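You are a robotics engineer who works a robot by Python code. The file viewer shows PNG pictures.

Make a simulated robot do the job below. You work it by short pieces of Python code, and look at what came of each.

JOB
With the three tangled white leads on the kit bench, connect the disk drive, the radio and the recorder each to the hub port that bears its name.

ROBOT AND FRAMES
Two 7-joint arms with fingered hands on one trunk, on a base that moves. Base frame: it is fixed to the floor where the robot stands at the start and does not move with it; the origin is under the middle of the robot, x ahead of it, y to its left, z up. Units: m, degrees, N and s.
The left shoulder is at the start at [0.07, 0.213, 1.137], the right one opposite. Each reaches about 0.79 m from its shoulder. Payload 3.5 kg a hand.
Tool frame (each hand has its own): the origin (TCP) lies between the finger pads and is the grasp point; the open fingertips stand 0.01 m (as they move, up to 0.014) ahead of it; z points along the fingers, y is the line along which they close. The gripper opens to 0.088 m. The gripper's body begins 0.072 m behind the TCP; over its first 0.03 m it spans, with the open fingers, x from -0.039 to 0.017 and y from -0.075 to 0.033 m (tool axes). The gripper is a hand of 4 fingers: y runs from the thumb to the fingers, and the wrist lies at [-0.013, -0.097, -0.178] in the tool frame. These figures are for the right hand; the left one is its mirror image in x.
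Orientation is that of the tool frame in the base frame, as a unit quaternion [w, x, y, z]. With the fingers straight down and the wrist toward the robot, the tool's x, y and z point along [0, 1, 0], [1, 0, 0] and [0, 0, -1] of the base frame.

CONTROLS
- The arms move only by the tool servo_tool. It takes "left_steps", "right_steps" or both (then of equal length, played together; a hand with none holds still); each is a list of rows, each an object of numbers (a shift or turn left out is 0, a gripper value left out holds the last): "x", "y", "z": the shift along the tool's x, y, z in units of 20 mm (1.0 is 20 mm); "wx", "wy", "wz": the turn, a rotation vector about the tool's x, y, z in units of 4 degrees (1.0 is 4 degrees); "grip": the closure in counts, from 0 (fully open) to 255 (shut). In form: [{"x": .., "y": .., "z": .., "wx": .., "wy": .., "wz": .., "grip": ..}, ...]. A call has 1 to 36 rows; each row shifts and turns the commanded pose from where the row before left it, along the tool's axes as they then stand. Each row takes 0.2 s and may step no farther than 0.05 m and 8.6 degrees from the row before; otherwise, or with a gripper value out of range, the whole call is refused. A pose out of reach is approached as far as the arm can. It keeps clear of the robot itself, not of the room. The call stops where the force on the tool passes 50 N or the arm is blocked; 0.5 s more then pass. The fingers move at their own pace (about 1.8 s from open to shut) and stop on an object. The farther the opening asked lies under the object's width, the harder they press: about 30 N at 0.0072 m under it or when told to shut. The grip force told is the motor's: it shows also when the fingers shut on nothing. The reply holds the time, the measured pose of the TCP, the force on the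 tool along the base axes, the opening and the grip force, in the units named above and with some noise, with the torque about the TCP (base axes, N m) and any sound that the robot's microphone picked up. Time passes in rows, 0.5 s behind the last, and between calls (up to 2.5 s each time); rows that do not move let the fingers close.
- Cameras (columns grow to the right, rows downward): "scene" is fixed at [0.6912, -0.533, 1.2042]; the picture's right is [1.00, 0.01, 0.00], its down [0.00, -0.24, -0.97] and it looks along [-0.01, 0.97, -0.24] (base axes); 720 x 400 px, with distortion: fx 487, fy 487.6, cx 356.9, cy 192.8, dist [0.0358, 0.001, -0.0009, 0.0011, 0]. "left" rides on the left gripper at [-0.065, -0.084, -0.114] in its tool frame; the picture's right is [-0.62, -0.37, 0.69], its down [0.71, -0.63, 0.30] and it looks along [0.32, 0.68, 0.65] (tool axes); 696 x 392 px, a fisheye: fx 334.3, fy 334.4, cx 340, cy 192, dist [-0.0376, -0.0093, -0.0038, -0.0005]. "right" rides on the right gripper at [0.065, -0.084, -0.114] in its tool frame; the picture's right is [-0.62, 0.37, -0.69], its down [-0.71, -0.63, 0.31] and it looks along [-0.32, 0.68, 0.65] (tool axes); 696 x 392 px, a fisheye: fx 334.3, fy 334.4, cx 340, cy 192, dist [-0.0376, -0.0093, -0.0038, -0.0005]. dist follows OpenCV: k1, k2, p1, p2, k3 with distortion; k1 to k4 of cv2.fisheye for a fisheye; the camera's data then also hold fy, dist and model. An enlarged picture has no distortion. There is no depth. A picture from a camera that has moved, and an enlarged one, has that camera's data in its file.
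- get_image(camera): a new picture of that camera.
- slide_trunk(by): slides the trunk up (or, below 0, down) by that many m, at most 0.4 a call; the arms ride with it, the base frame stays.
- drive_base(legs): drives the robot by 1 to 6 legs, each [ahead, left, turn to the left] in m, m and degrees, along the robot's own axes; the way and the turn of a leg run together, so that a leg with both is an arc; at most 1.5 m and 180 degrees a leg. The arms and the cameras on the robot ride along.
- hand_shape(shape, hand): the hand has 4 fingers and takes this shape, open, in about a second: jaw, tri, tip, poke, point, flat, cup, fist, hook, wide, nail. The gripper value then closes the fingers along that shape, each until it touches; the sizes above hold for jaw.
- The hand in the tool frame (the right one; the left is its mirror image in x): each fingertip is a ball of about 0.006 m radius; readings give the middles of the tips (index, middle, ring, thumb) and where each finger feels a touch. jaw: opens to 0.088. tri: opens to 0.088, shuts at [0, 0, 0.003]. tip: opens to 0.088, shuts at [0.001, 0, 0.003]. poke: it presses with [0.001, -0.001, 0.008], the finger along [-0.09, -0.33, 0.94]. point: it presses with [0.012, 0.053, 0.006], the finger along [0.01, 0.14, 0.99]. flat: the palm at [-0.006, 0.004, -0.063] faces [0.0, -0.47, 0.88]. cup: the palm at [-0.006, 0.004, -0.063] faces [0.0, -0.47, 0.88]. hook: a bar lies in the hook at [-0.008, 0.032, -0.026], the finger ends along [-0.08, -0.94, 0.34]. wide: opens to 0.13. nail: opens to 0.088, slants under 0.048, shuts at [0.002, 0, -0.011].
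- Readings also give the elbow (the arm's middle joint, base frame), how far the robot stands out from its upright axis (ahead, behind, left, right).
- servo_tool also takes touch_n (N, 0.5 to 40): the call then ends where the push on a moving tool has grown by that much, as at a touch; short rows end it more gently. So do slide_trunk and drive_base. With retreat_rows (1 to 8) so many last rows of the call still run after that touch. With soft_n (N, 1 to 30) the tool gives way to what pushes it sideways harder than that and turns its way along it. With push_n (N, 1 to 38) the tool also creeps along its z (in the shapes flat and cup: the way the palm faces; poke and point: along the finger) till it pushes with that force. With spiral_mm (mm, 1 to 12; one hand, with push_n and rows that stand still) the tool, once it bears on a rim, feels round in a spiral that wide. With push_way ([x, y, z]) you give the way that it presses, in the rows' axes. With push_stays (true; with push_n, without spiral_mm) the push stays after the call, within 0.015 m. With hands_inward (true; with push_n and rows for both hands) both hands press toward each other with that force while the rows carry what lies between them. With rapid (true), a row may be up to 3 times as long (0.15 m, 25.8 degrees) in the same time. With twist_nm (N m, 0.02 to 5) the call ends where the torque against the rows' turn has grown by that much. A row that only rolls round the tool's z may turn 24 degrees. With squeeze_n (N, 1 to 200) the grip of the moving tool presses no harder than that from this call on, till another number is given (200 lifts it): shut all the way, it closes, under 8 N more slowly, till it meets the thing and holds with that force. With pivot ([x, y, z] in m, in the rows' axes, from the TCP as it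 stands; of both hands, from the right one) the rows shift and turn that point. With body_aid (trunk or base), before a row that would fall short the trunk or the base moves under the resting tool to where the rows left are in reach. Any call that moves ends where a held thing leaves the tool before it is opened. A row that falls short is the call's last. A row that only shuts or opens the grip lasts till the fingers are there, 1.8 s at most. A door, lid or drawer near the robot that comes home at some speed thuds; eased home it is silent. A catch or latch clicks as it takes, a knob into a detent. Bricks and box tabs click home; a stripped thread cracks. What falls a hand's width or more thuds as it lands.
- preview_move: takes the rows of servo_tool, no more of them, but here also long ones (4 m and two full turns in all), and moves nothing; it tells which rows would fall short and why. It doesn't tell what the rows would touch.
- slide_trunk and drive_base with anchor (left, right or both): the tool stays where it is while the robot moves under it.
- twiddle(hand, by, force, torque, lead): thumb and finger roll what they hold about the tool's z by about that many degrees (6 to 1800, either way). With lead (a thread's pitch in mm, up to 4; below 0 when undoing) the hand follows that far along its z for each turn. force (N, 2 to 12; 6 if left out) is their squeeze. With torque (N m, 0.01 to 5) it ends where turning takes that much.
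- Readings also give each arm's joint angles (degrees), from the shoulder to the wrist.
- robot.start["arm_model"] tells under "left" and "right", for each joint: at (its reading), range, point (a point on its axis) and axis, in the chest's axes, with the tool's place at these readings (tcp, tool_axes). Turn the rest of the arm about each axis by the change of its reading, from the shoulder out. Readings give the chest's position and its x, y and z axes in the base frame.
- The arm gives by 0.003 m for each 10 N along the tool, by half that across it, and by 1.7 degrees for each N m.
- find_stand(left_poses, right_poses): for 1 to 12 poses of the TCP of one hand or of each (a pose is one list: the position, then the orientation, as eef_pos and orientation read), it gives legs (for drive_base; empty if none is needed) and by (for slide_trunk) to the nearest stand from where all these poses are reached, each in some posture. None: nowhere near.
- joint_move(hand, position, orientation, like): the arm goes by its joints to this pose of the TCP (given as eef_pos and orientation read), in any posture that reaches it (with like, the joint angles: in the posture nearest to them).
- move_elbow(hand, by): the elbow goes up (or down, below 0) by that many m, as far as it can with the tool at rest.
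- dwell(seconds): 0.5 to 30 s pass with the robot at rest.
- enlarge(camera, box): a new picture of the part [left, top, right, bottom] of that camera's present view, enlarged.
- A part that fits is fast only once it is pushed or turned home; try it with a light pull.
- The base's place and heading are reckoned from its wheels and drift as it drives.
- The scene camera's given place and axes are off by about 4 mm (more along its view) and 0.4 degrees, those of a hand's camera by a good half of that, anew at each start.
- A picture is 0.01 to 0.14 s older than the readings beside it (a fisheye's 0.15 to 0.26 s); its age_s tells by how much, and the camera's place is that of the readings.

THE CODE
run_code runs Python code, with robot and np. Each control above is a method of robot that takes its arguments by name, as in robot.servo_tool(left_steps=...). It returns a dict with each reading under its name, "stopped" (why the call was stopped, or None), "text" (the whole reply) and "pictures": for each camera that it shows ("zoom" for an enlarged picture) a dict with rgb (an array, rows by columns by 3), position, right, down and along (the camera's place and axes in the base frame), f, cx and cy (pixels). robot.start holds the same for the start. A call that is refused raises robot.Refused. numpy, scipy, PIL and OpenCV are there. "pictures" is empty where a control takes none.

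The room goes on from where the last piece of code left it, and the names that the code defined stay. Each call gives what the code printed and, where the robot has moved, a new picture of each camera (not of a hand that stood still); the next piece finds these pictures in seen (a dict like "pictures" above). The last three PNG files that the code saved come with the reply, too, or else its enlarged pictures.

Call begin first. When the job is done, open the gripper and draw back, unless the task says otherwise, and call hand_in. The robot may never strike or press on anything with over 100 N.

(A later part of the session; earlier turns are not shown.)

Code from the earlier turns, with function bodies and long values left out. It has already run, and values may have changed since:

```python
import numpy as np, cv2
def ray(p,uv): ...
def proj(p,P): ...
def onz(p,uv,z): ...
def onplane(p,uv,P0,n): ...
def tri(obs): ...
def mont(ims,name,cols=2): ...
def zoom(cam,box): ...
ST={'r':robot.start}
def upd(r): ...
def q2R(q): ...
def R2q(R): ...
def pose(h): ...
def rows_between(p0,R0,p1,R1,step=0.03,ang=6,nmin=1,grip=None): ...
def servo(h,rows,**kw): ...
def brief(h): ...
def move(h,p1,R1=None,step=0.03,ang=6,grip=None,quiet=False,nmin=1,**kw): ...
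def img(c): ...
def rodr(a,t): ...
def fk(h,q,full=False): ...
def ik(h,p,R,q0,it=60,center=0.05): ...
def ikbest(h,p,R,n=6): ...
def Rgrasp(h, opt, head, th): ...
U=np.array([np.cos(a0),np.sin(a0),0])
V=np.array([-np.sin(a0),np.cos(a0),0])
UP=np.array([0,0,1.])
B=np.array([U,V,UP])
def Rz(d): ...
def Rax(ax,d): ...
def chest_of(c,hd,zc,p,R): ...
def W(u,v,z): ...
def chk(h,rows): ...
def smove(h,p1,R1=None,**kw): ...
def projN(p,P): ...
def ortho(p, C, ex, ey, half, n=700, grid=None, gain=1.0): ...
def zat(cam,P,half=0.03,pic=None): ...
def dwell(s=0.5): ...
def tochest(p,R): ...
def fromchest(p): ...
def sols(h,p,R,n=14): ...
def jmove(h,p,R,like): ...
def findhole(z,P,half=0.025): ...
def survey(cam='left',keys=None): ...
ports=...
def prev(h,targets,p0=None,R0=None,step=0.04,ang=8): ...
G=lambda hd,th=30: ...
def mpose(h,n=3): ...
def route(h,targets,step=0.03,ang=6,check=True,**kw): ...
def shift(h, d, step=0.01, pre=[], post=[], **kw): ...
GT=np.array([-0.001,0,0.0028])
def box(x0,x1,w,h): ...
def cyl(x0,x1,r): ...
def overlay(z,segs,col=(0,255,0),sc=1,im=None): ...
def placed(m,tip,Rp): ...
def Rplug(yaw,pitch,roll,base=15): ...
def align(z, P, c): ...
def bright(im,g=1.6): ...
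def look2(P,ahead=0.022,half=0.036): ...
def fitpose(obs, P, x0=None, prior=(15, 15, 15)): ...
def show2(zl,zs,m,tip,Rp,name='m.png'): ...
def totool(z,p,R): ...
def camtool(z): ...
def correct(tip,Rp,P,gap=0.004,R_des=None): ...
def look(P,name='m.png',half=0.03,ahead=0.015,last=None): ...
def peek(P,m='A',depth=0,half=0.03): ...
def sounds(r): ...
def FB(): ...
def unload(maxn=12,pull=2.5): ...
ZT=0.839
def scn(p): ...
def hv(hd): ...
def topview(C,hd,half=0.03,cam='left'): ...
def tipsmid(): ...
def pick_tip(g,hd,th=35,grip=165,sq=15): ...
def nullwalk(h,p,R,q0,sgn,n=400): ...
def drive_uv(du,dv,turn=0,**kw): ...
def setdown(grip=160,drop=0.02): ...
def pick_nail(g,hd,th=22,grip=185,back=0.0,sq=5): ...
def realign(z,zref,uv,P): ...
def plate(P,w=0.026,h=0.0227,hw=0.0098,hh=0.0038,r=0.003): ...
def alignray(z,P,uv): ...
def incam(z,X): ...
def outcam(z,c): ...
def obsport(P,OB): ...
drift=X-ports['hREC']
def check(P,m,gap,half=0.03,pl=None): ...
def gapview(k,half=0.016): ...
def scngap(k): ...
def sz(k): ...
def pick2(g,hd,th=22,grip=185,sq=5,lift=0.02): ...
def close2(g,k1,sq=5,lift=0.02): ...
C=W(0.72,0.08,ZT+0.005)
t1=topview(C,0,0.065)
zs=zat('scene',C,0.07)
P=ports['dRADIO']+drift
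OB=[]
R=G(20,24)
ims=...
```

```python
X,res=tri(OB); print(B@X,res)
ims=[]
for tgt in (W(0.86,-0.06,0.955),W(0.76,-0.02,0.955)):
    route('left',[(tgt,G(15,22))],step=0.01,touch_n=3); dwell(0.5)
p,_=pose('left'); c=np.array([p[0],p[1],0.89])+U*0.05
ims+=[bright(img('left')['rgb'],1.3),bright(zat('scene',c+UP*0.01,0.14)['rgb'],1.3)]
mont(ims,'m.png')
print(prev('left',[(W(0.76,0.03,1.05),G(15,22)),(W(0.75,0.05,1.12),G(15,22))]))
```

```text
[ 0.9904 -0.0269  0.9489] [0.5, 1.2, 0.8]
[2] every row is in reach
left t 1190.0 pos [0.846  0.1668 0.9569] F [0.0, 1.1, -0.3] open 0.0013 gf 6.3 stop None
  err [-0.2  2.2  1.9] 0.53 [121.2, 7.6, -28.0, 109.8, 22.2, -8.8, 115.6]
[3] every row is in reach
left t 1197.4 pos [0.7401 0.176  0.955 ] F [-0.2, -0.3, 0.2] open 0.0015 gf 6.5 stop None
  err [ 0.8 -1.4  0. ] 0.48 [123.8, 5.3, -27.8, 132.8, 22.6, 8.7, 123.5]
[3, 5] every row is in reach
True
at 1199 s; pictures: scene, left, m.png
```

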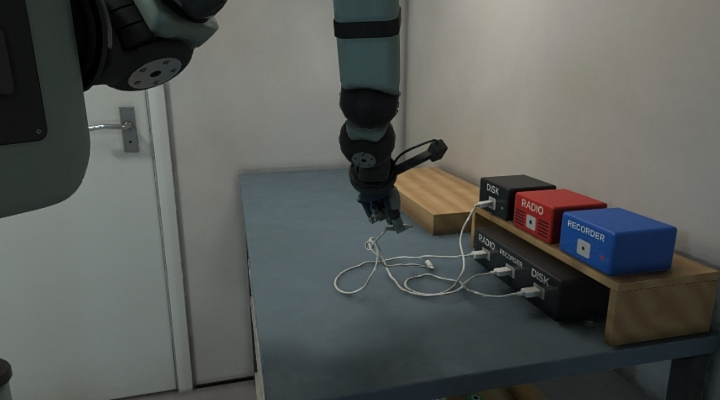

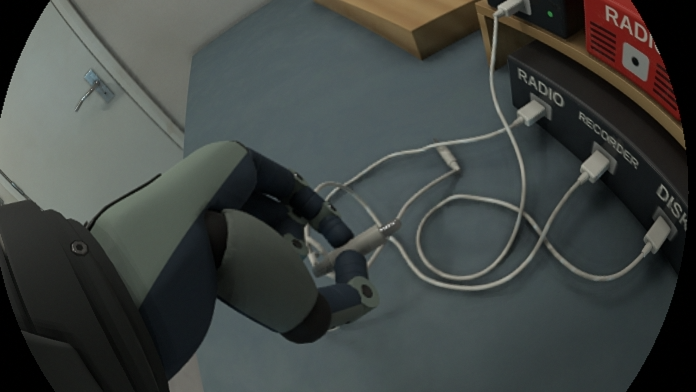

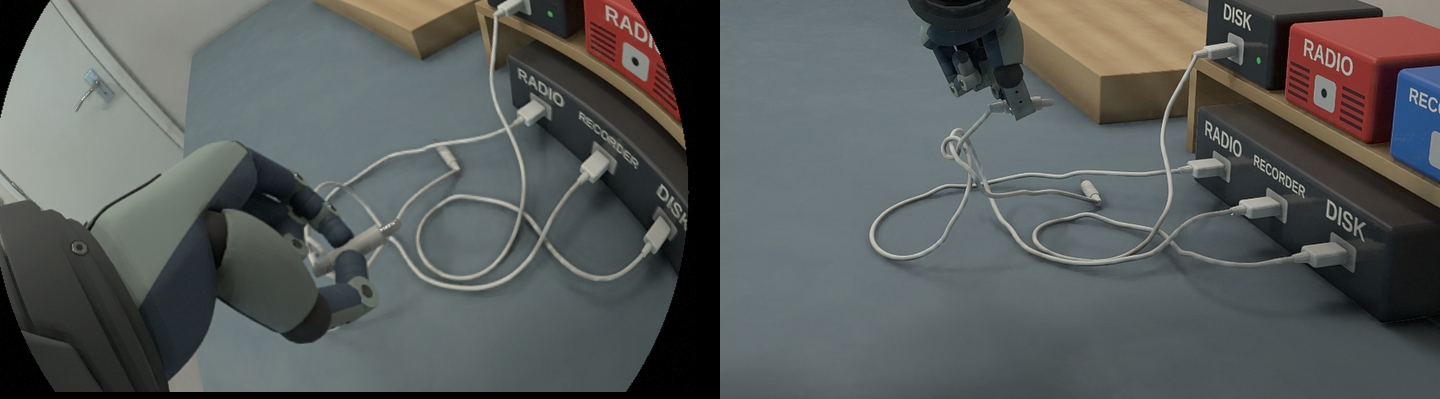

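```python
ims=[]
for tgt in (W(0.75,0.03,1.04),W(0.74,0.06,1.12)):
    route('left',[(tgt,G(15,22))],step=0.008,touch_n=3); dwell(1.0)
    p,_=pose('left'); c=np.array([p[0],p[1],0.96])+U*0.03
    ims+=[bright(img('left')['rgb'],1.3),bright(zat('scene',c+UP*0.02,0.16)['rgb'],1.3)]
ims+=[bright(zat('scene',p-UP*0.05-U*0.02,0.05)['rgb'],1.3)]
mont(ims,'m.png')
```

```text
[3] every row is in reach
left t 1207.1 pos [0.7154 0.2235 1.0367] F [0.3, -0.2, 0.2] open 0.0007 gf 6.2 stop None
  err [-1.3  0.4 -3.3] 0.18 [143.2, 6.8, -43.4, 140.7, 19.2, 8.8, 103.5]
[3] every row is in reach
left t 1214.1 pos [0.7008 0.2471 1.123 ] F [0.1, -0.4, -0.9] open 0.0008 gf 5.9 stop None
  err [ 1.5 -2.4  3. ] 0.42 [155.4, -4.1, -59.7, 141.4, 10.1, -2.2, 86.2]
at 1216 s; pictures: scene, left, m.png
```

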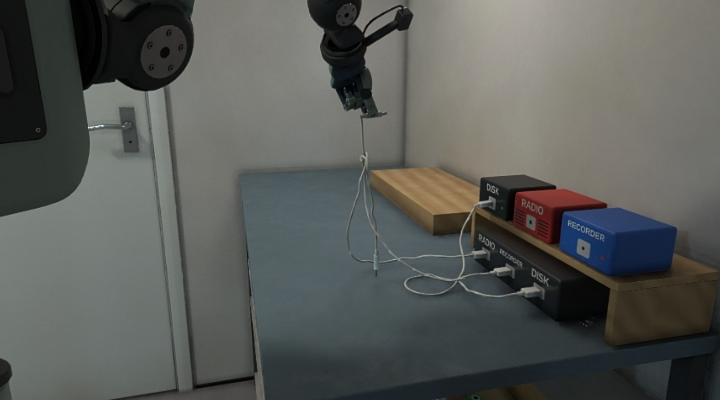

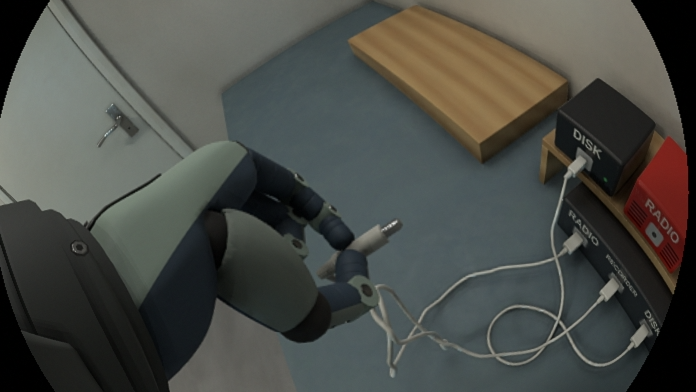

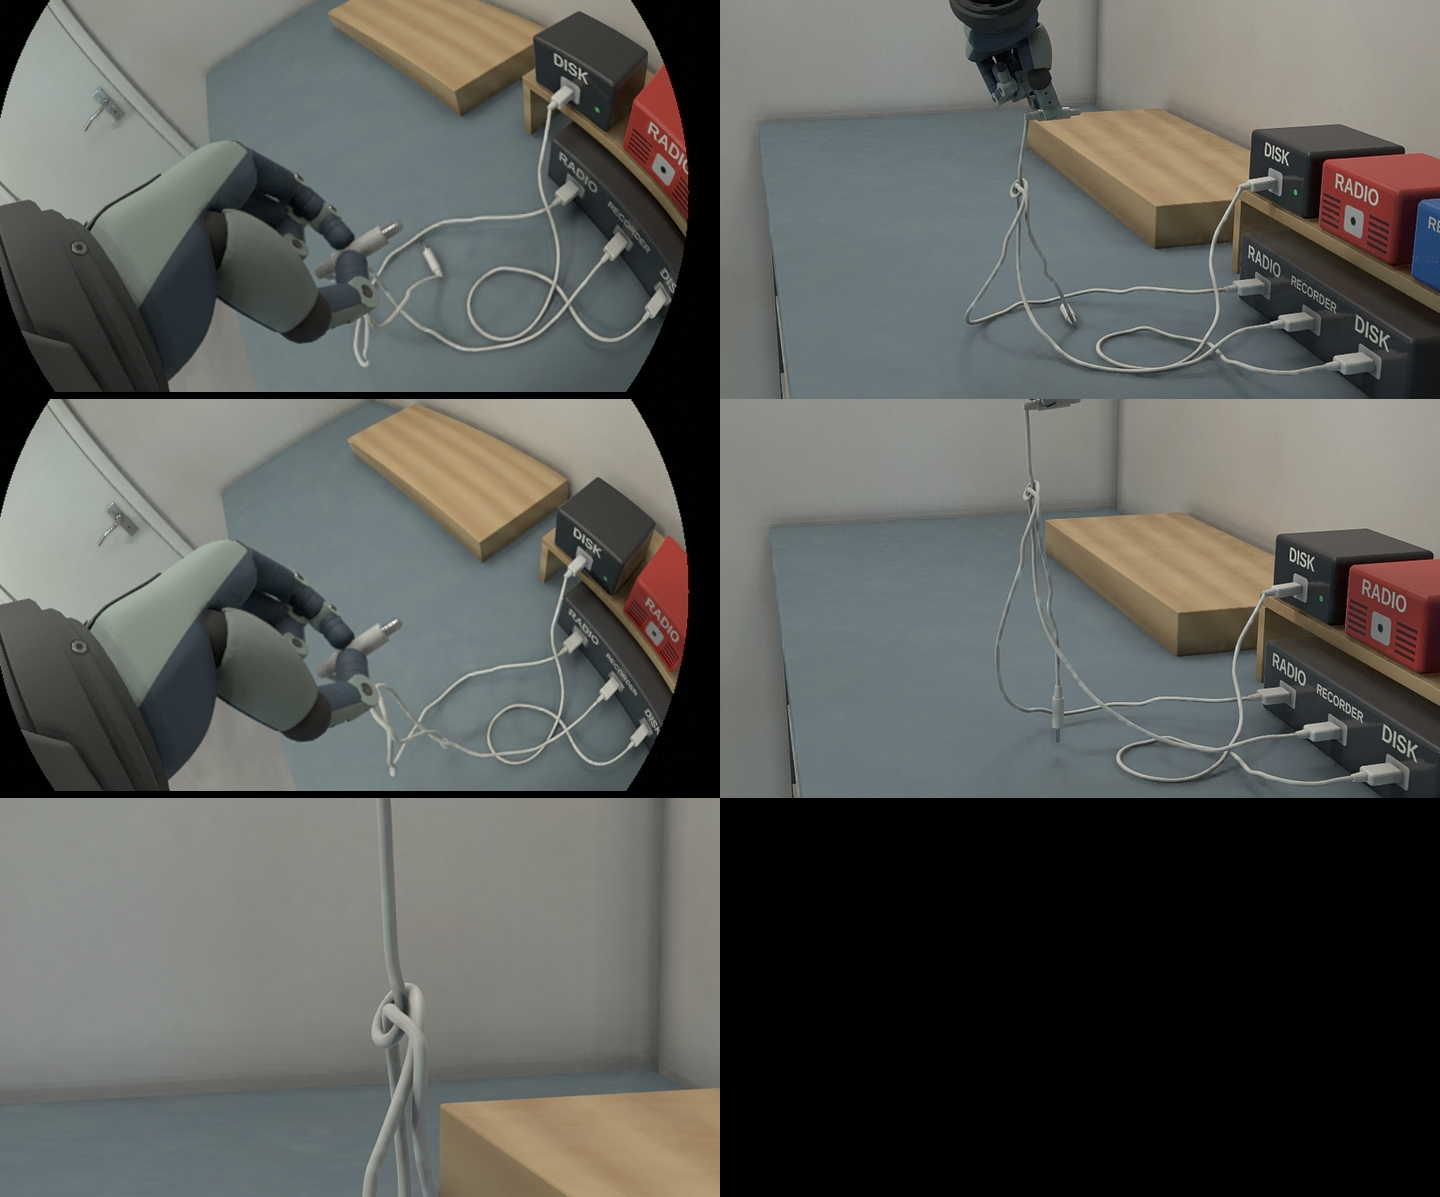

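```python
a=img('scene'); b=img('left')
X,res=tri([(a,np.array([376,276.])),(b,np.array([447,348.]))]); print(B@X,res)
for hd in (15,0,-15):
    print(hd,prev('left',[(W(0.775,-0.05,1.125),G(hd,22)),(W(0.785,-0.135,1.125),G(hd,22)),(W(0.785,-0.135,1.10),G(hd,22)),(W(0.79,-0.075,1.05),G(hd,22)),(W(0.90,-0.03,0.96),G(18,22))]))
print(ST['r']['left_joint angles'],ST['r']['left_elbow'])
```

```text
[0.7477 0.0454 0.8644] [1.7, 1.7]
[3, 6, 7, 9, 13] every row is in reach
15 True
[3, 6, 7, 9, 13] every row is in reach
0 True
[4, 7, 8, 10, 15] every row is in reach
-15 True
[155.4, -4.1, -59.7, 141.4, 10.1, -2.2, 86.2] [0.5512, -0.0381, 1.4994]
at 1219 s; pictures: scene
```

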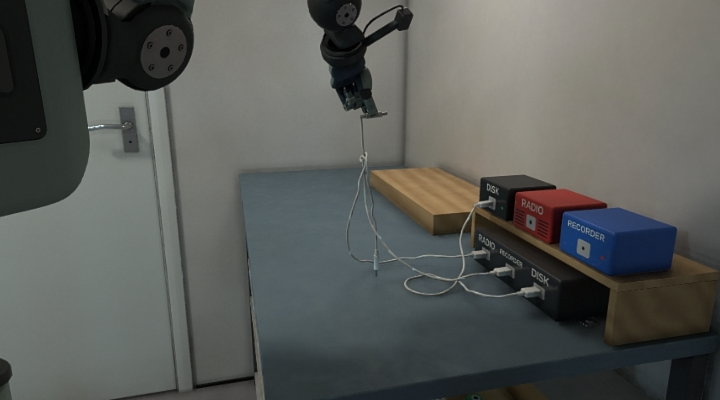

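```python
ims=[]
for tgt in (W(0.755,-0.04,1.13),W(0.775,-0.13,1.13)):
    route('left',[(tgt,G(5,22))],step=0.008,touch_n=3); dwell(1.0)
    p,_=pose('left'); c=np.array([p[0],p[1],0.96])+U*0.03
    ims+=[bright(img('left')['rgb'],1.3),bright(zat('scene',c+UP*0.0,0.16)['rgb'],1.3)]
mont(ims,'m.png')
```

```text
[3] every row is in reach
left t 1226.6 pos [0.7382 0.1567 1.1303] F [-0.3, 0.0, -0.1] open 0.0011 gf 6.2 stop None
  err [-1.4 -0.1  0.3] 0.23 [155.4, -17.3, -46.0, 142.3, 7.4, -8.9, 93.3]
[3] every row is in reach
left t 1234.1 pos [0.7813 0.0757 1.1278] F [-0.1, -0.1, -1.4] open 0.0003 gf 6.2 stop None
  err [-0.9  0.7 -2.2] 0.48 [158.5, -14.0, -21.6, 132.4, 23.5, -22.8, 104.2]
at 1236 s; pictures: scene, left, m.png
```

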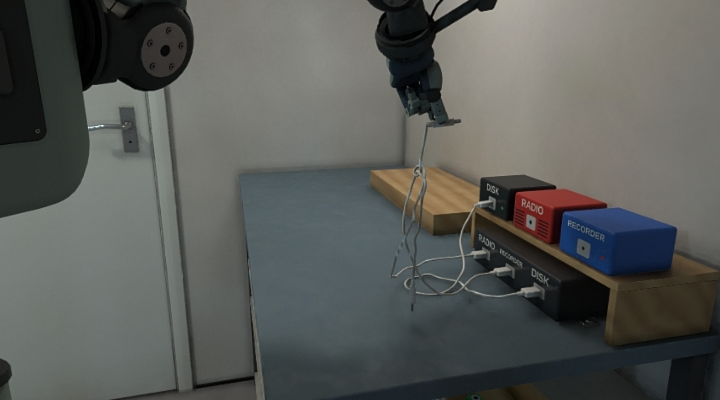

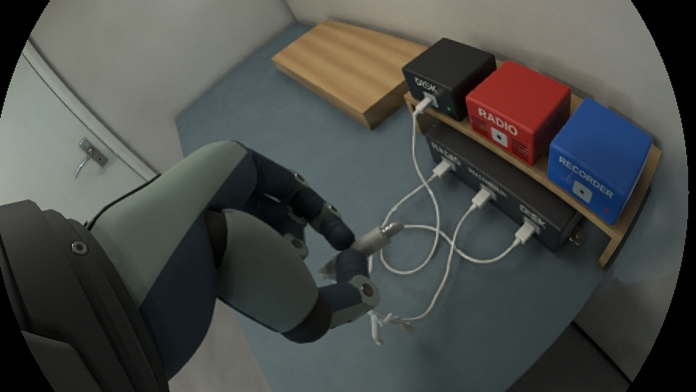

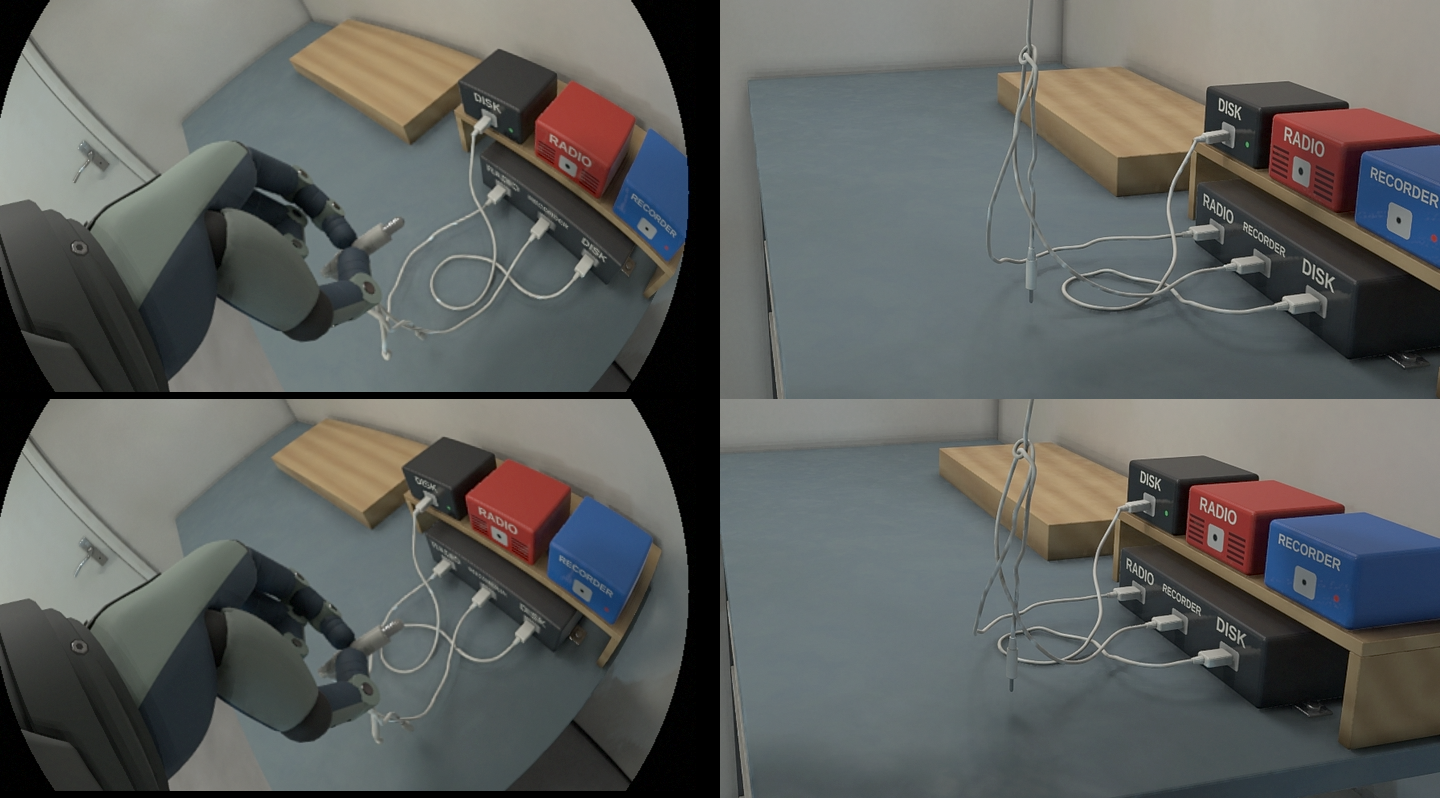

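```python
print(ST['r']['left_fingertips'],ST['r'].get('left_touch'))
R=G(5,22); ims=[]
route('left',[(W(0.785,-0.145,1.108),R),(W(0.782,-0.125,1.098),R),(W(0.778,-0.08,1.055),R)],step=0.006,touch_n=3)
p,_=pose('left'); c=W(0.78,-0.1,0.92)
ims+=[bright(img('left')['rgb'],1.3),bright(zat('scene',c,0.13)['rgb'],1.3)]
ims+=[bright(zat('left',p+UP*0.008,0.035)['rgb'],1.4),bright(zat('scene',p+UP*0.02,0.035)['rgb'],1.4)]
mont(ims,'m.png')
```

```text
[[-0.003, 0.0045, -0.0085], [0.0068, -0.0015, -0.0495], [0.0214, -0.0038, -0.0558], [-0.0019, -0.0111, -0.0112]] [[-0.0001, 0.0015, -0.0043], None, None, [0.0016, -0.0063, -0.0048]]
[1, 2, 4] every row is in reach
left t 1244.3 pos [0.7719 0.1249 1.0549] F [-0.2, -0.1, -0.6] open 0.0012 gf 6.1 stop None
  err [-0.3  0.8 -0.1] 0.46 [146.3, -4.1, -26.6, 136.6, 23.3, -3.2, 108.0]
at 1246 s; pictures: scene, left, m.png
```

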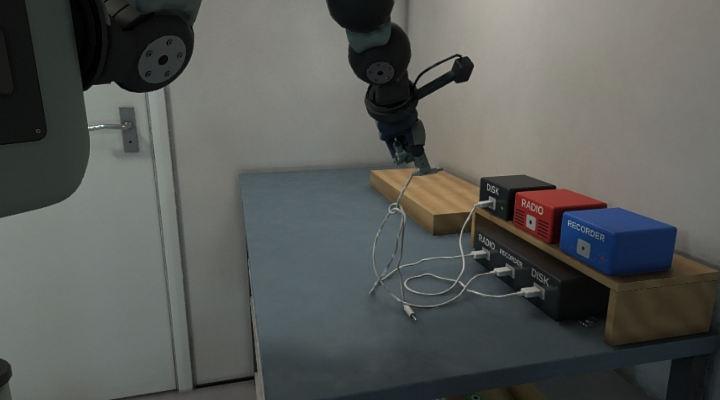

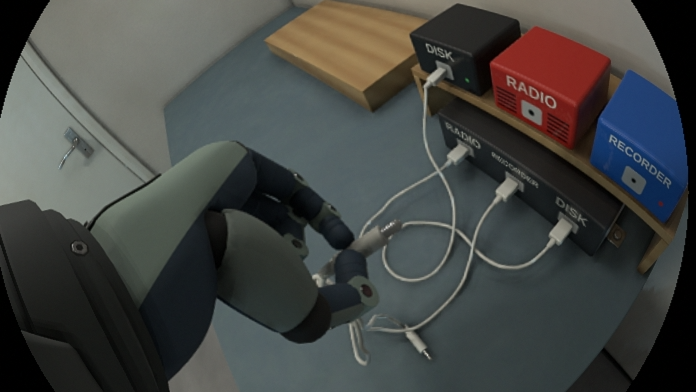

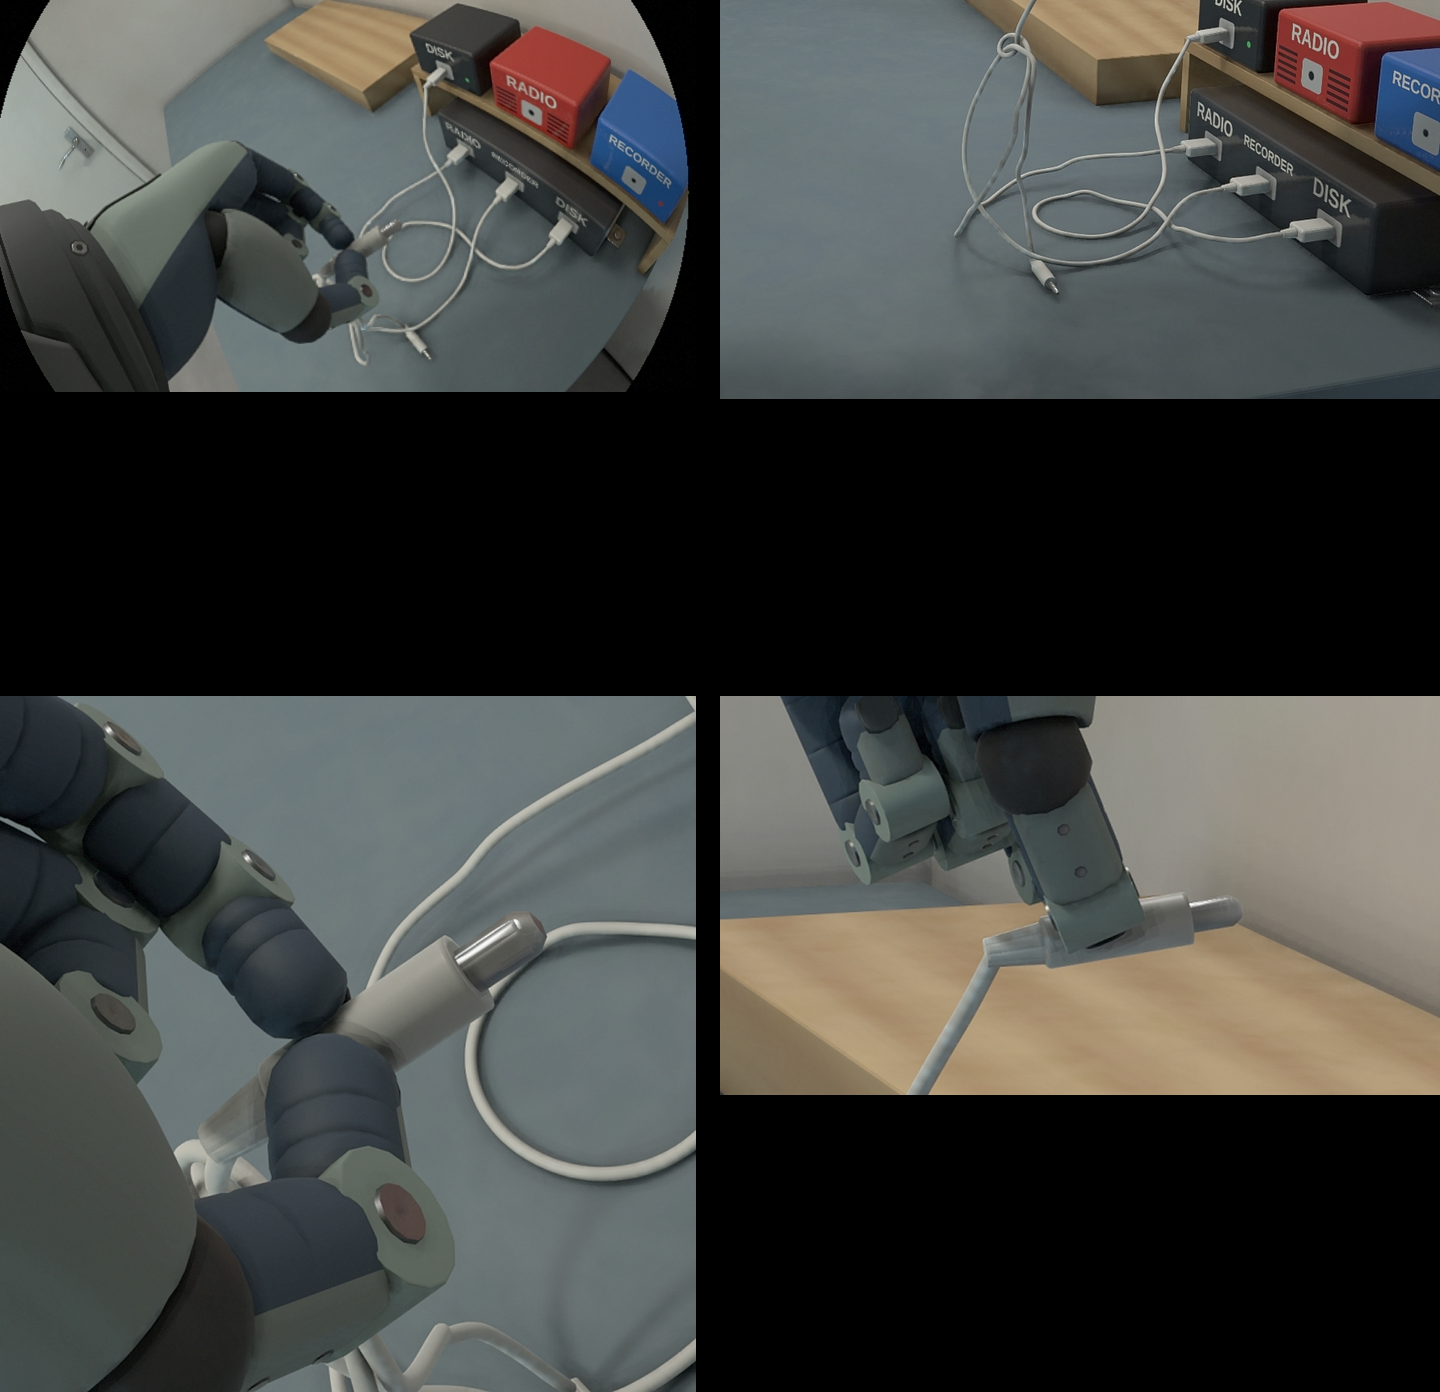

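```python
R=G(5,22)
p,R0=pose('left')
rows=rows_between(p,R0,W(0.775,0.0,0.96),R,0.016,6)+rows_between(W(0.775,0.0,0.96),R,W(0.77,0.115,0.875),R,0.016,6)
r=servo('left',rows,squeeze_n=8); brief('left'); print(sounds(r)); print(ST['r']['left_fingertips'],ST['r'].get('left_touch'))
p,_=pose('left')
ims=[bright(img('left')['rgb'],1.3),bright(zat('scene',W(0.78,0.02,0.87),0.13)['rgb'],1.3)]
mont(ims,'m.png')
```

```text
left t 1249.4 pos [0.7594 0.1581 1.0108] F [-0.2, 0.1, -0.3] open 0.0 gf 5.2 stop stopped in row 6 (left hand): the held thing left the tool; the commanded pose is now the measured one
['heard: thud']
[[-0.0042, 0.0016, -0.011], [0.0071, -0.0016, -0.048], [0.021, -0.0048, -0.0538], [-0.0021, -0.0078, -0.0128]] None
at 1250 s; pictures: scene, left, m.png
```

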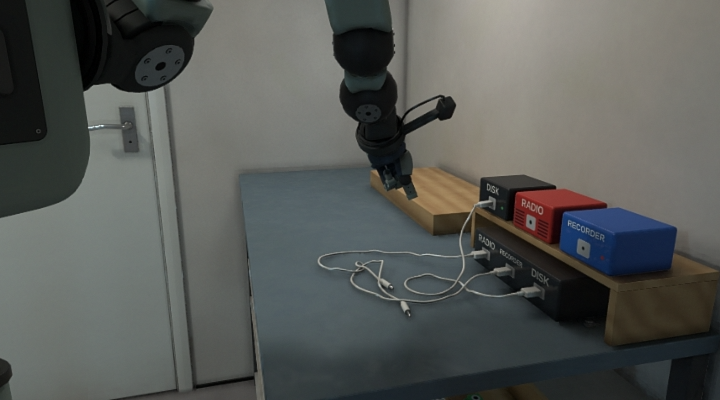

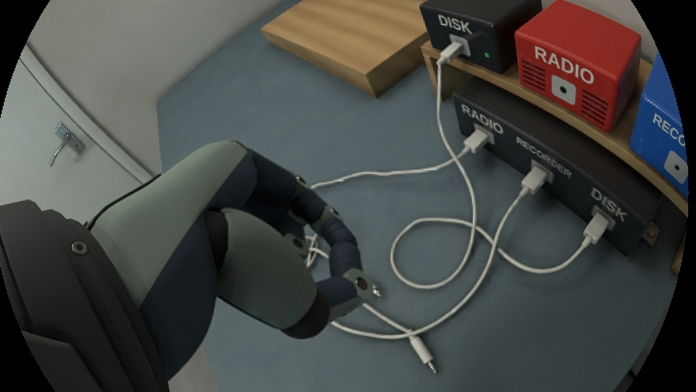

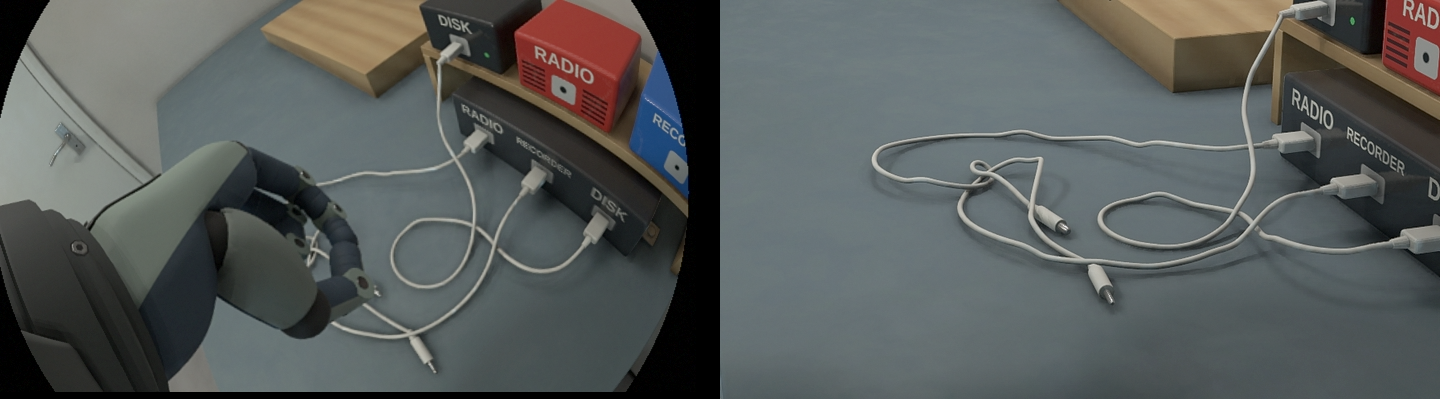

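```python
servo('left',[{'grip':150}])
route('left',[(W(0.70,-0.03,0.95),G(-10,22))],step=0.015)
C=W(0.75,0.04,ZT+0.005)
t1=topview(C,15,0.08); zs=zat('scene',C,0.07)
mont([t1,bright(zs['rgb'],1.4),bright(img('left')['rgb'],1.3)],'m.png')
```

```text
[3] left hand would fall short: row 2, 3 (row 2: joint 4 at its end (1 is at the shoulder); short by 0.021 m and 3.0 degrees; the last pose is in reach with the trunk moved by -0.3 m; with body_aid the robot looks for a place from which the rows are in reach)
Traceback (most recent call last):
  File "code141", line 2, in <module>
    route('left',[(W(0.70,-0.03,0.95),G(-10,22))],step=0.015)
    ~~~~~^^^^^^^^^^^^^^^^^^^^^^^^^^^^^^^^^^^^^^^^^^^^^^^^^^^^
  File "code25", line 9, in route
    if check and not prev(h,targets): raise RuntimeError('no route')
                                      ^^^^^^^^^^^^^^^^^^^^^^^^^^^^^^
RuntimeError: no route
at 1254 s; pictures: scene, left
```

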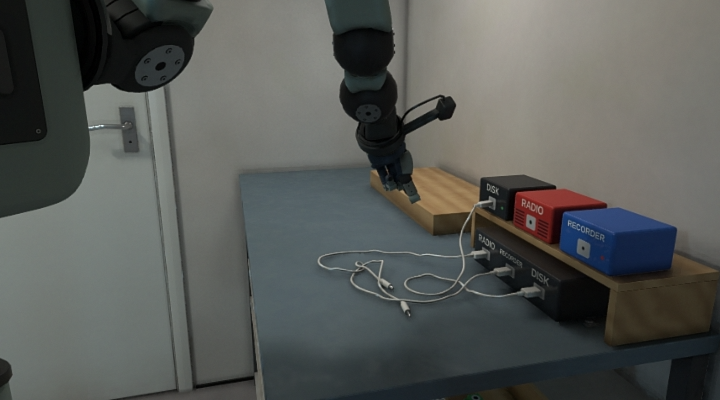

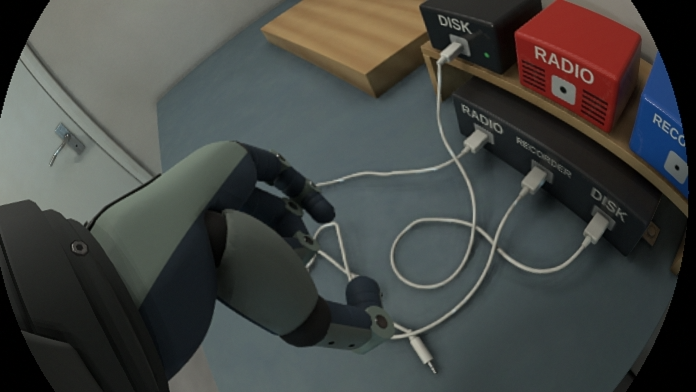

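```python
route('left',[(W(0.715,0.0,0.925),G(30,10))],step=0.015)
C=W(0.75,0.04,ZT+0.005)
t1=topview(C,15,0.08); zs=zat('scene',C,0.07)
mont([t1,bright(zs['rgb'],1.4),bright(img('left')['rgb'],1.3)],'m.png')
```

```text
[4] every row is in reach
left t 1259.6 pos [0.6897 0.1849 0.9234] F [0.3, -0.2, 0.1] open 0.0367 gf 0.0 stop None
  err [-0.9 -0.2 -1.6] 0.27 [123.6, 14.4, -27.1, 128.1, 21.5, -6.5, 122.1]
at 1261 s; pictures: scene, left, m.png
```

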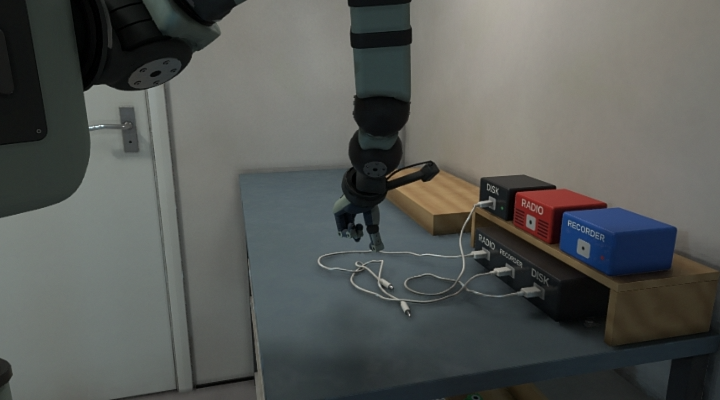

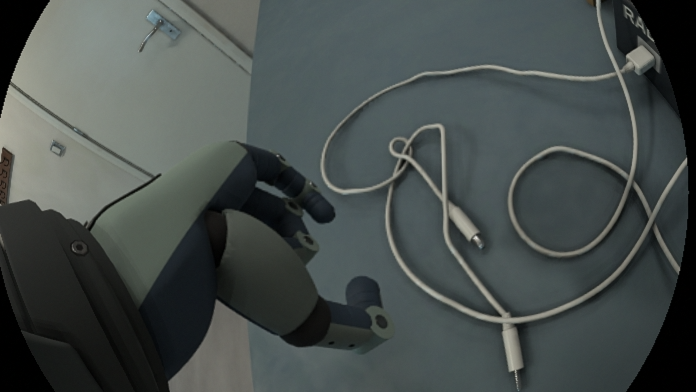

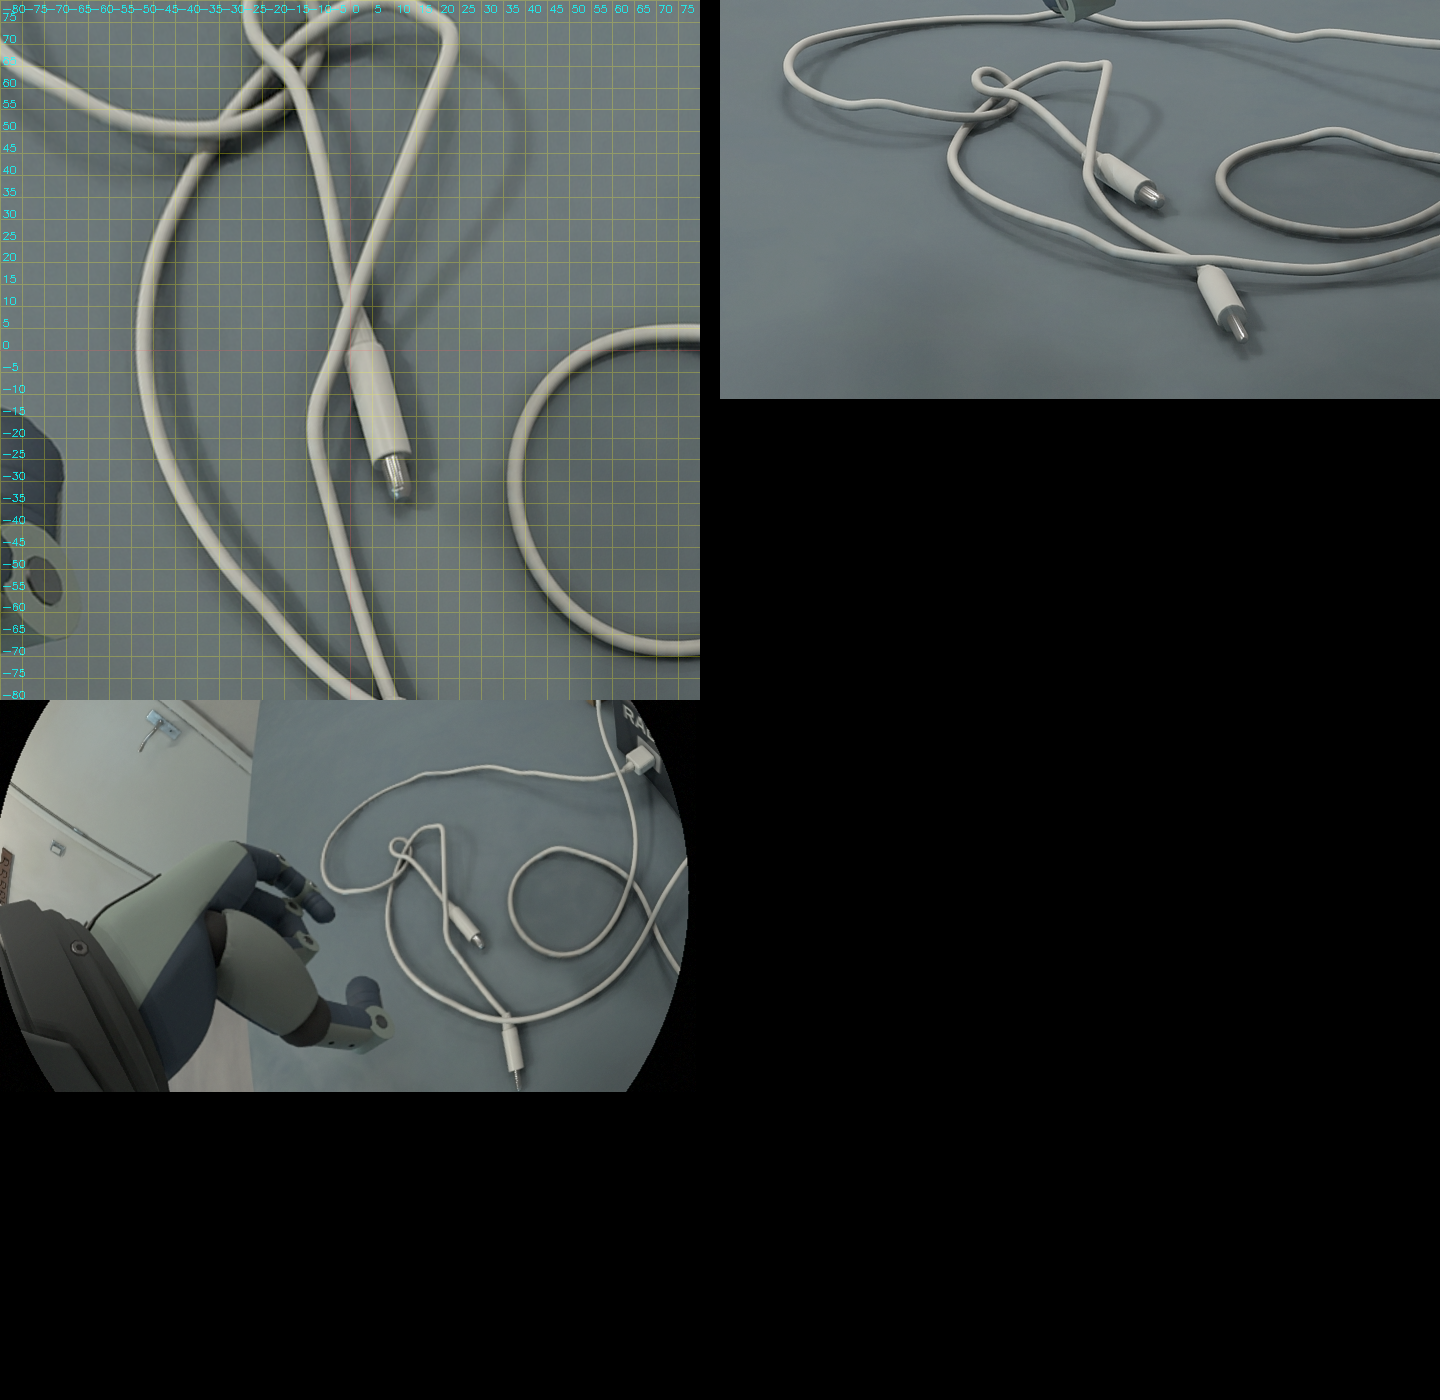

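```python
C2=W(0.732,0.105,ZT+0.01)
z1=zat('left',C2,0.04); zs=zat('scene',C2+UP*0.014,0.035)
z2=zat('left',W(0.76,-0.045,ZT+0.01),0.04)
mont([bright(z1['rgb'],1.3),bright(zs['rgb'],1.4),bright(z2['rgb'],1.3)],'m.png')
```

```text
at 1264 s; pictures: m.png
```

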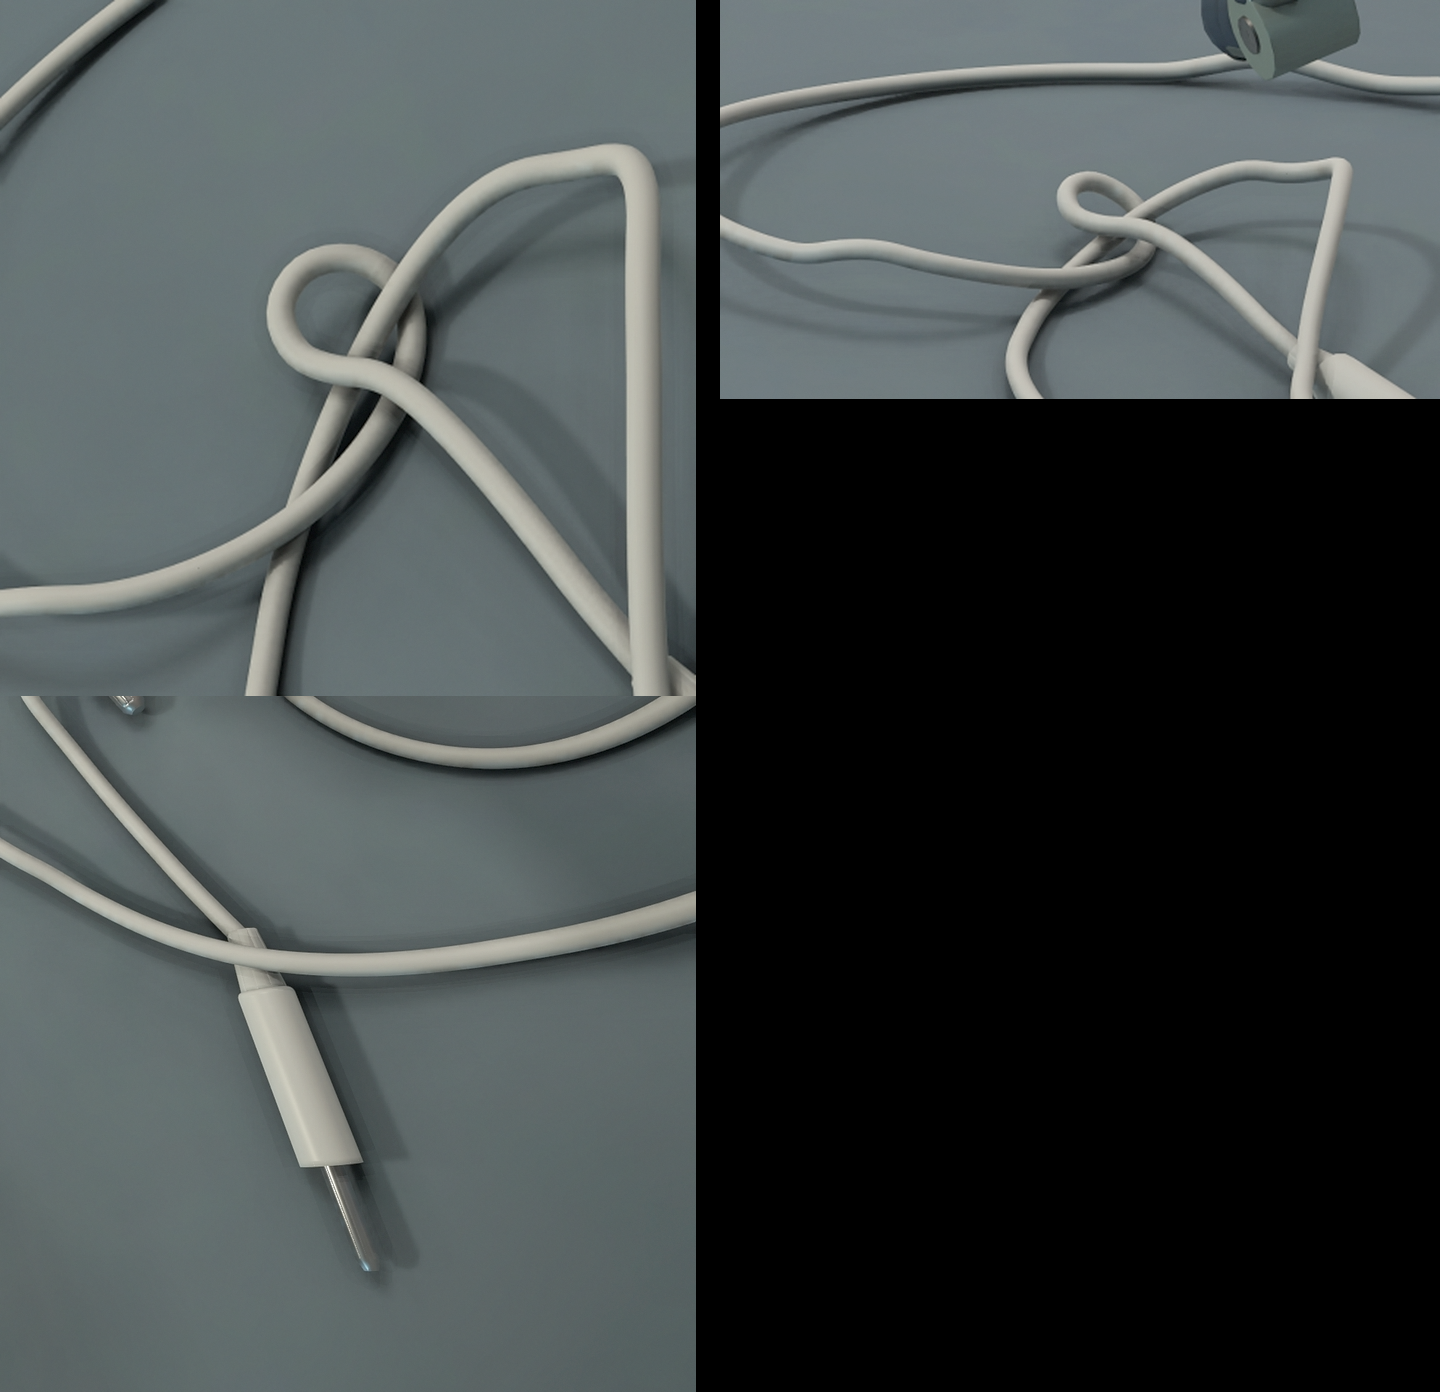

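```python
upd(robot.hand_shape(shape='tip',hand='left')); servo('left',[{'grip':200}])
gq=C+U*(-0.0015)+V*(-0.050)
gj=C+U*0.0055+V*(-0.007)
print(prev('left',[(gq+UP*0.07,G(-50,10)),(gq+UP*0.008,G(-50,10)),(gq-U*0.04+V*0.02+UP*0.015,G(-60,10)),(gj+UP*0.06,G(-62,22)),(gj-UP*0.008,G(-62,22)),(gj+UP*0.05,G(-62,22)),(W(0.82,0.02,0.93),G(-15,22)),(W(0.93,-0.027,0.95),G(20,22))]))
route('left',[(gq+UP*0.06,G(-50,10))],step=0.015)
t1=topview(C+V*(-0.03),15,0.06); mont([t1],'m.png',1); print(ST['r']['left_elbow'])
```

```text
[10, 12, 14, 16, 18, 20, 26, 31] every row is in reach
True
[10] every row is in reach
left t 1274.7 pos [0.724  0.1845 0.906 ] F [-0.2, -0.3, -0.3] open 0.0159 gf 0.0 stop None
  err [-1.6  0.4  2. ] 0.38 [129.0, 38.2, -49.7, 134.2, -26.6, 49.6, 6.5]
[0.6818, 0.1156, 1.3608]
at 1275 s; pictures: scene, left, m.png
```

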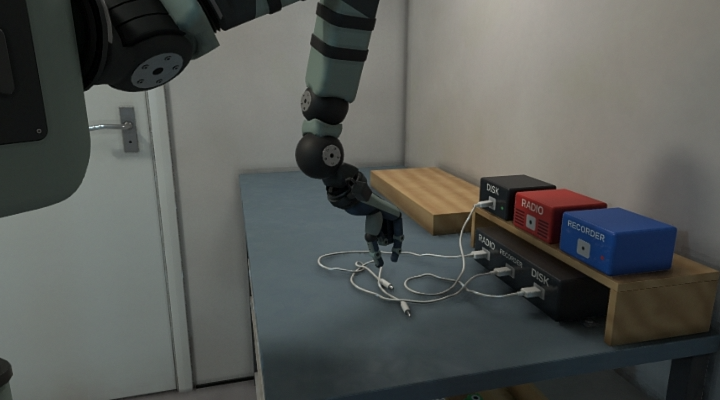

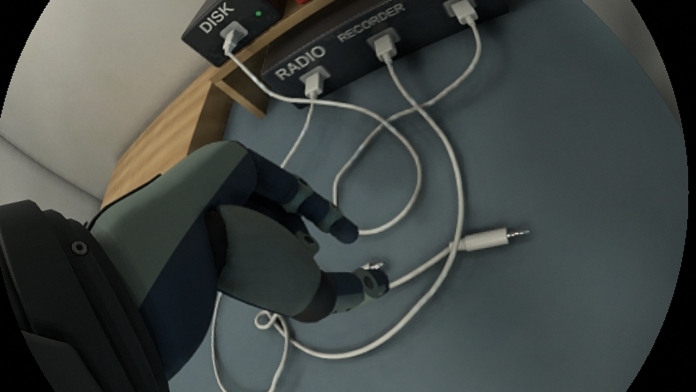

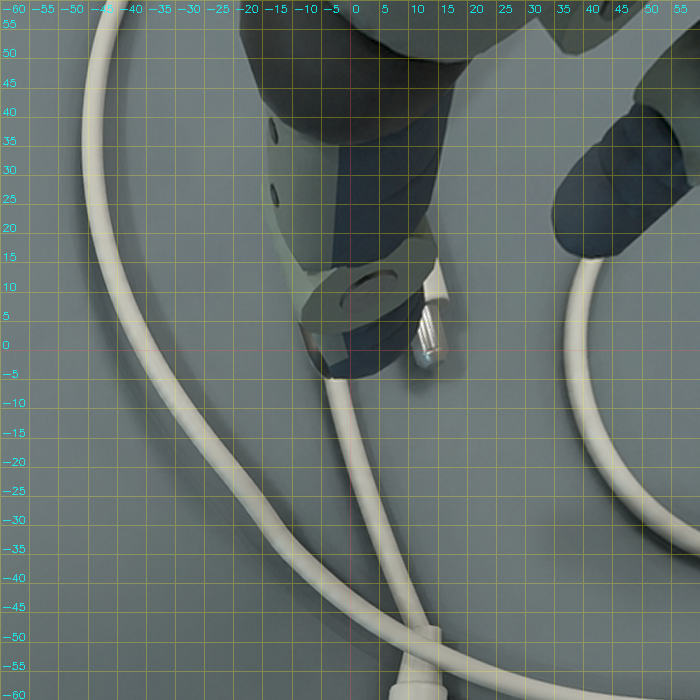

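```python
gq=C+V*(-0.03)+U*0.0005+V*(-0.017)
R=G(-60,10); t=np.array([gq[0],gq[1],0.866])-R@GT
route('left',[(t,R)],step=0.015)
p,_=pose('left'); shift('left',[(t[0]-p[0])*0.5,(t[1]-p[1])*0.5,-0.008])
r=shift('left',[0,0,-0.016],step=0.0008,touch_n=2.5); brief('left')
k1=[bright(zat('left',gq,0.04)['rgb'],1.3),bright(zat('scene',gq+UP*0.015,0.04)['rgb'],1.3)]
r=servo('left',[{'grip':255}]+[{}]*3,squeeze_n=4); brief('left')
shift('left',UP*0.012,step=0.004); shift('left',-U*0.03+V*0.018,step=0.005); dwell(); brief('left')
mont(k1+[bright(zat('left',gq+V*0.02,0.06)['rgb'],1.3),bright(zat('scene',gq+UP*0.015+V*0.02,0.07)['rgb'],1.3)],'m.png')
```

```text
[2] every row is in reach
left t 1279.5 pos [0.7239 0.1882 0.8682] F [-0.4, 0.9, 0.6] open 0.0159 gf 0.0 stop None
  err [-2.1 -0.6 -0.4] 0.09 [123.4, 50.1, -48.3, 126.4, -41.7, 47.4, -18.2]
left t 1284.2 pos [0.7299 0.1866 0.8492] F [0.6, 0.9, -0.7] open 0.0165 gf 0.1 stop stopped in row 15 (left hand): the force on the tool changed by as much as was asked; the commanded pose now lies on the row's line, as far along as the tool got
left t 1286.7 pos [0.7299 0.1865 0.8494] F [-0.2, 0.1, 0.2] open 0.0 gf 3.0 stop None
left t 1290.6 pos [0.6937 0.1957 0.8626] F [0.2, -0.3, 0.4] open 0.0 gf 3.6 stop None
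at 1291 s; pictures: scene, left, m.png
```

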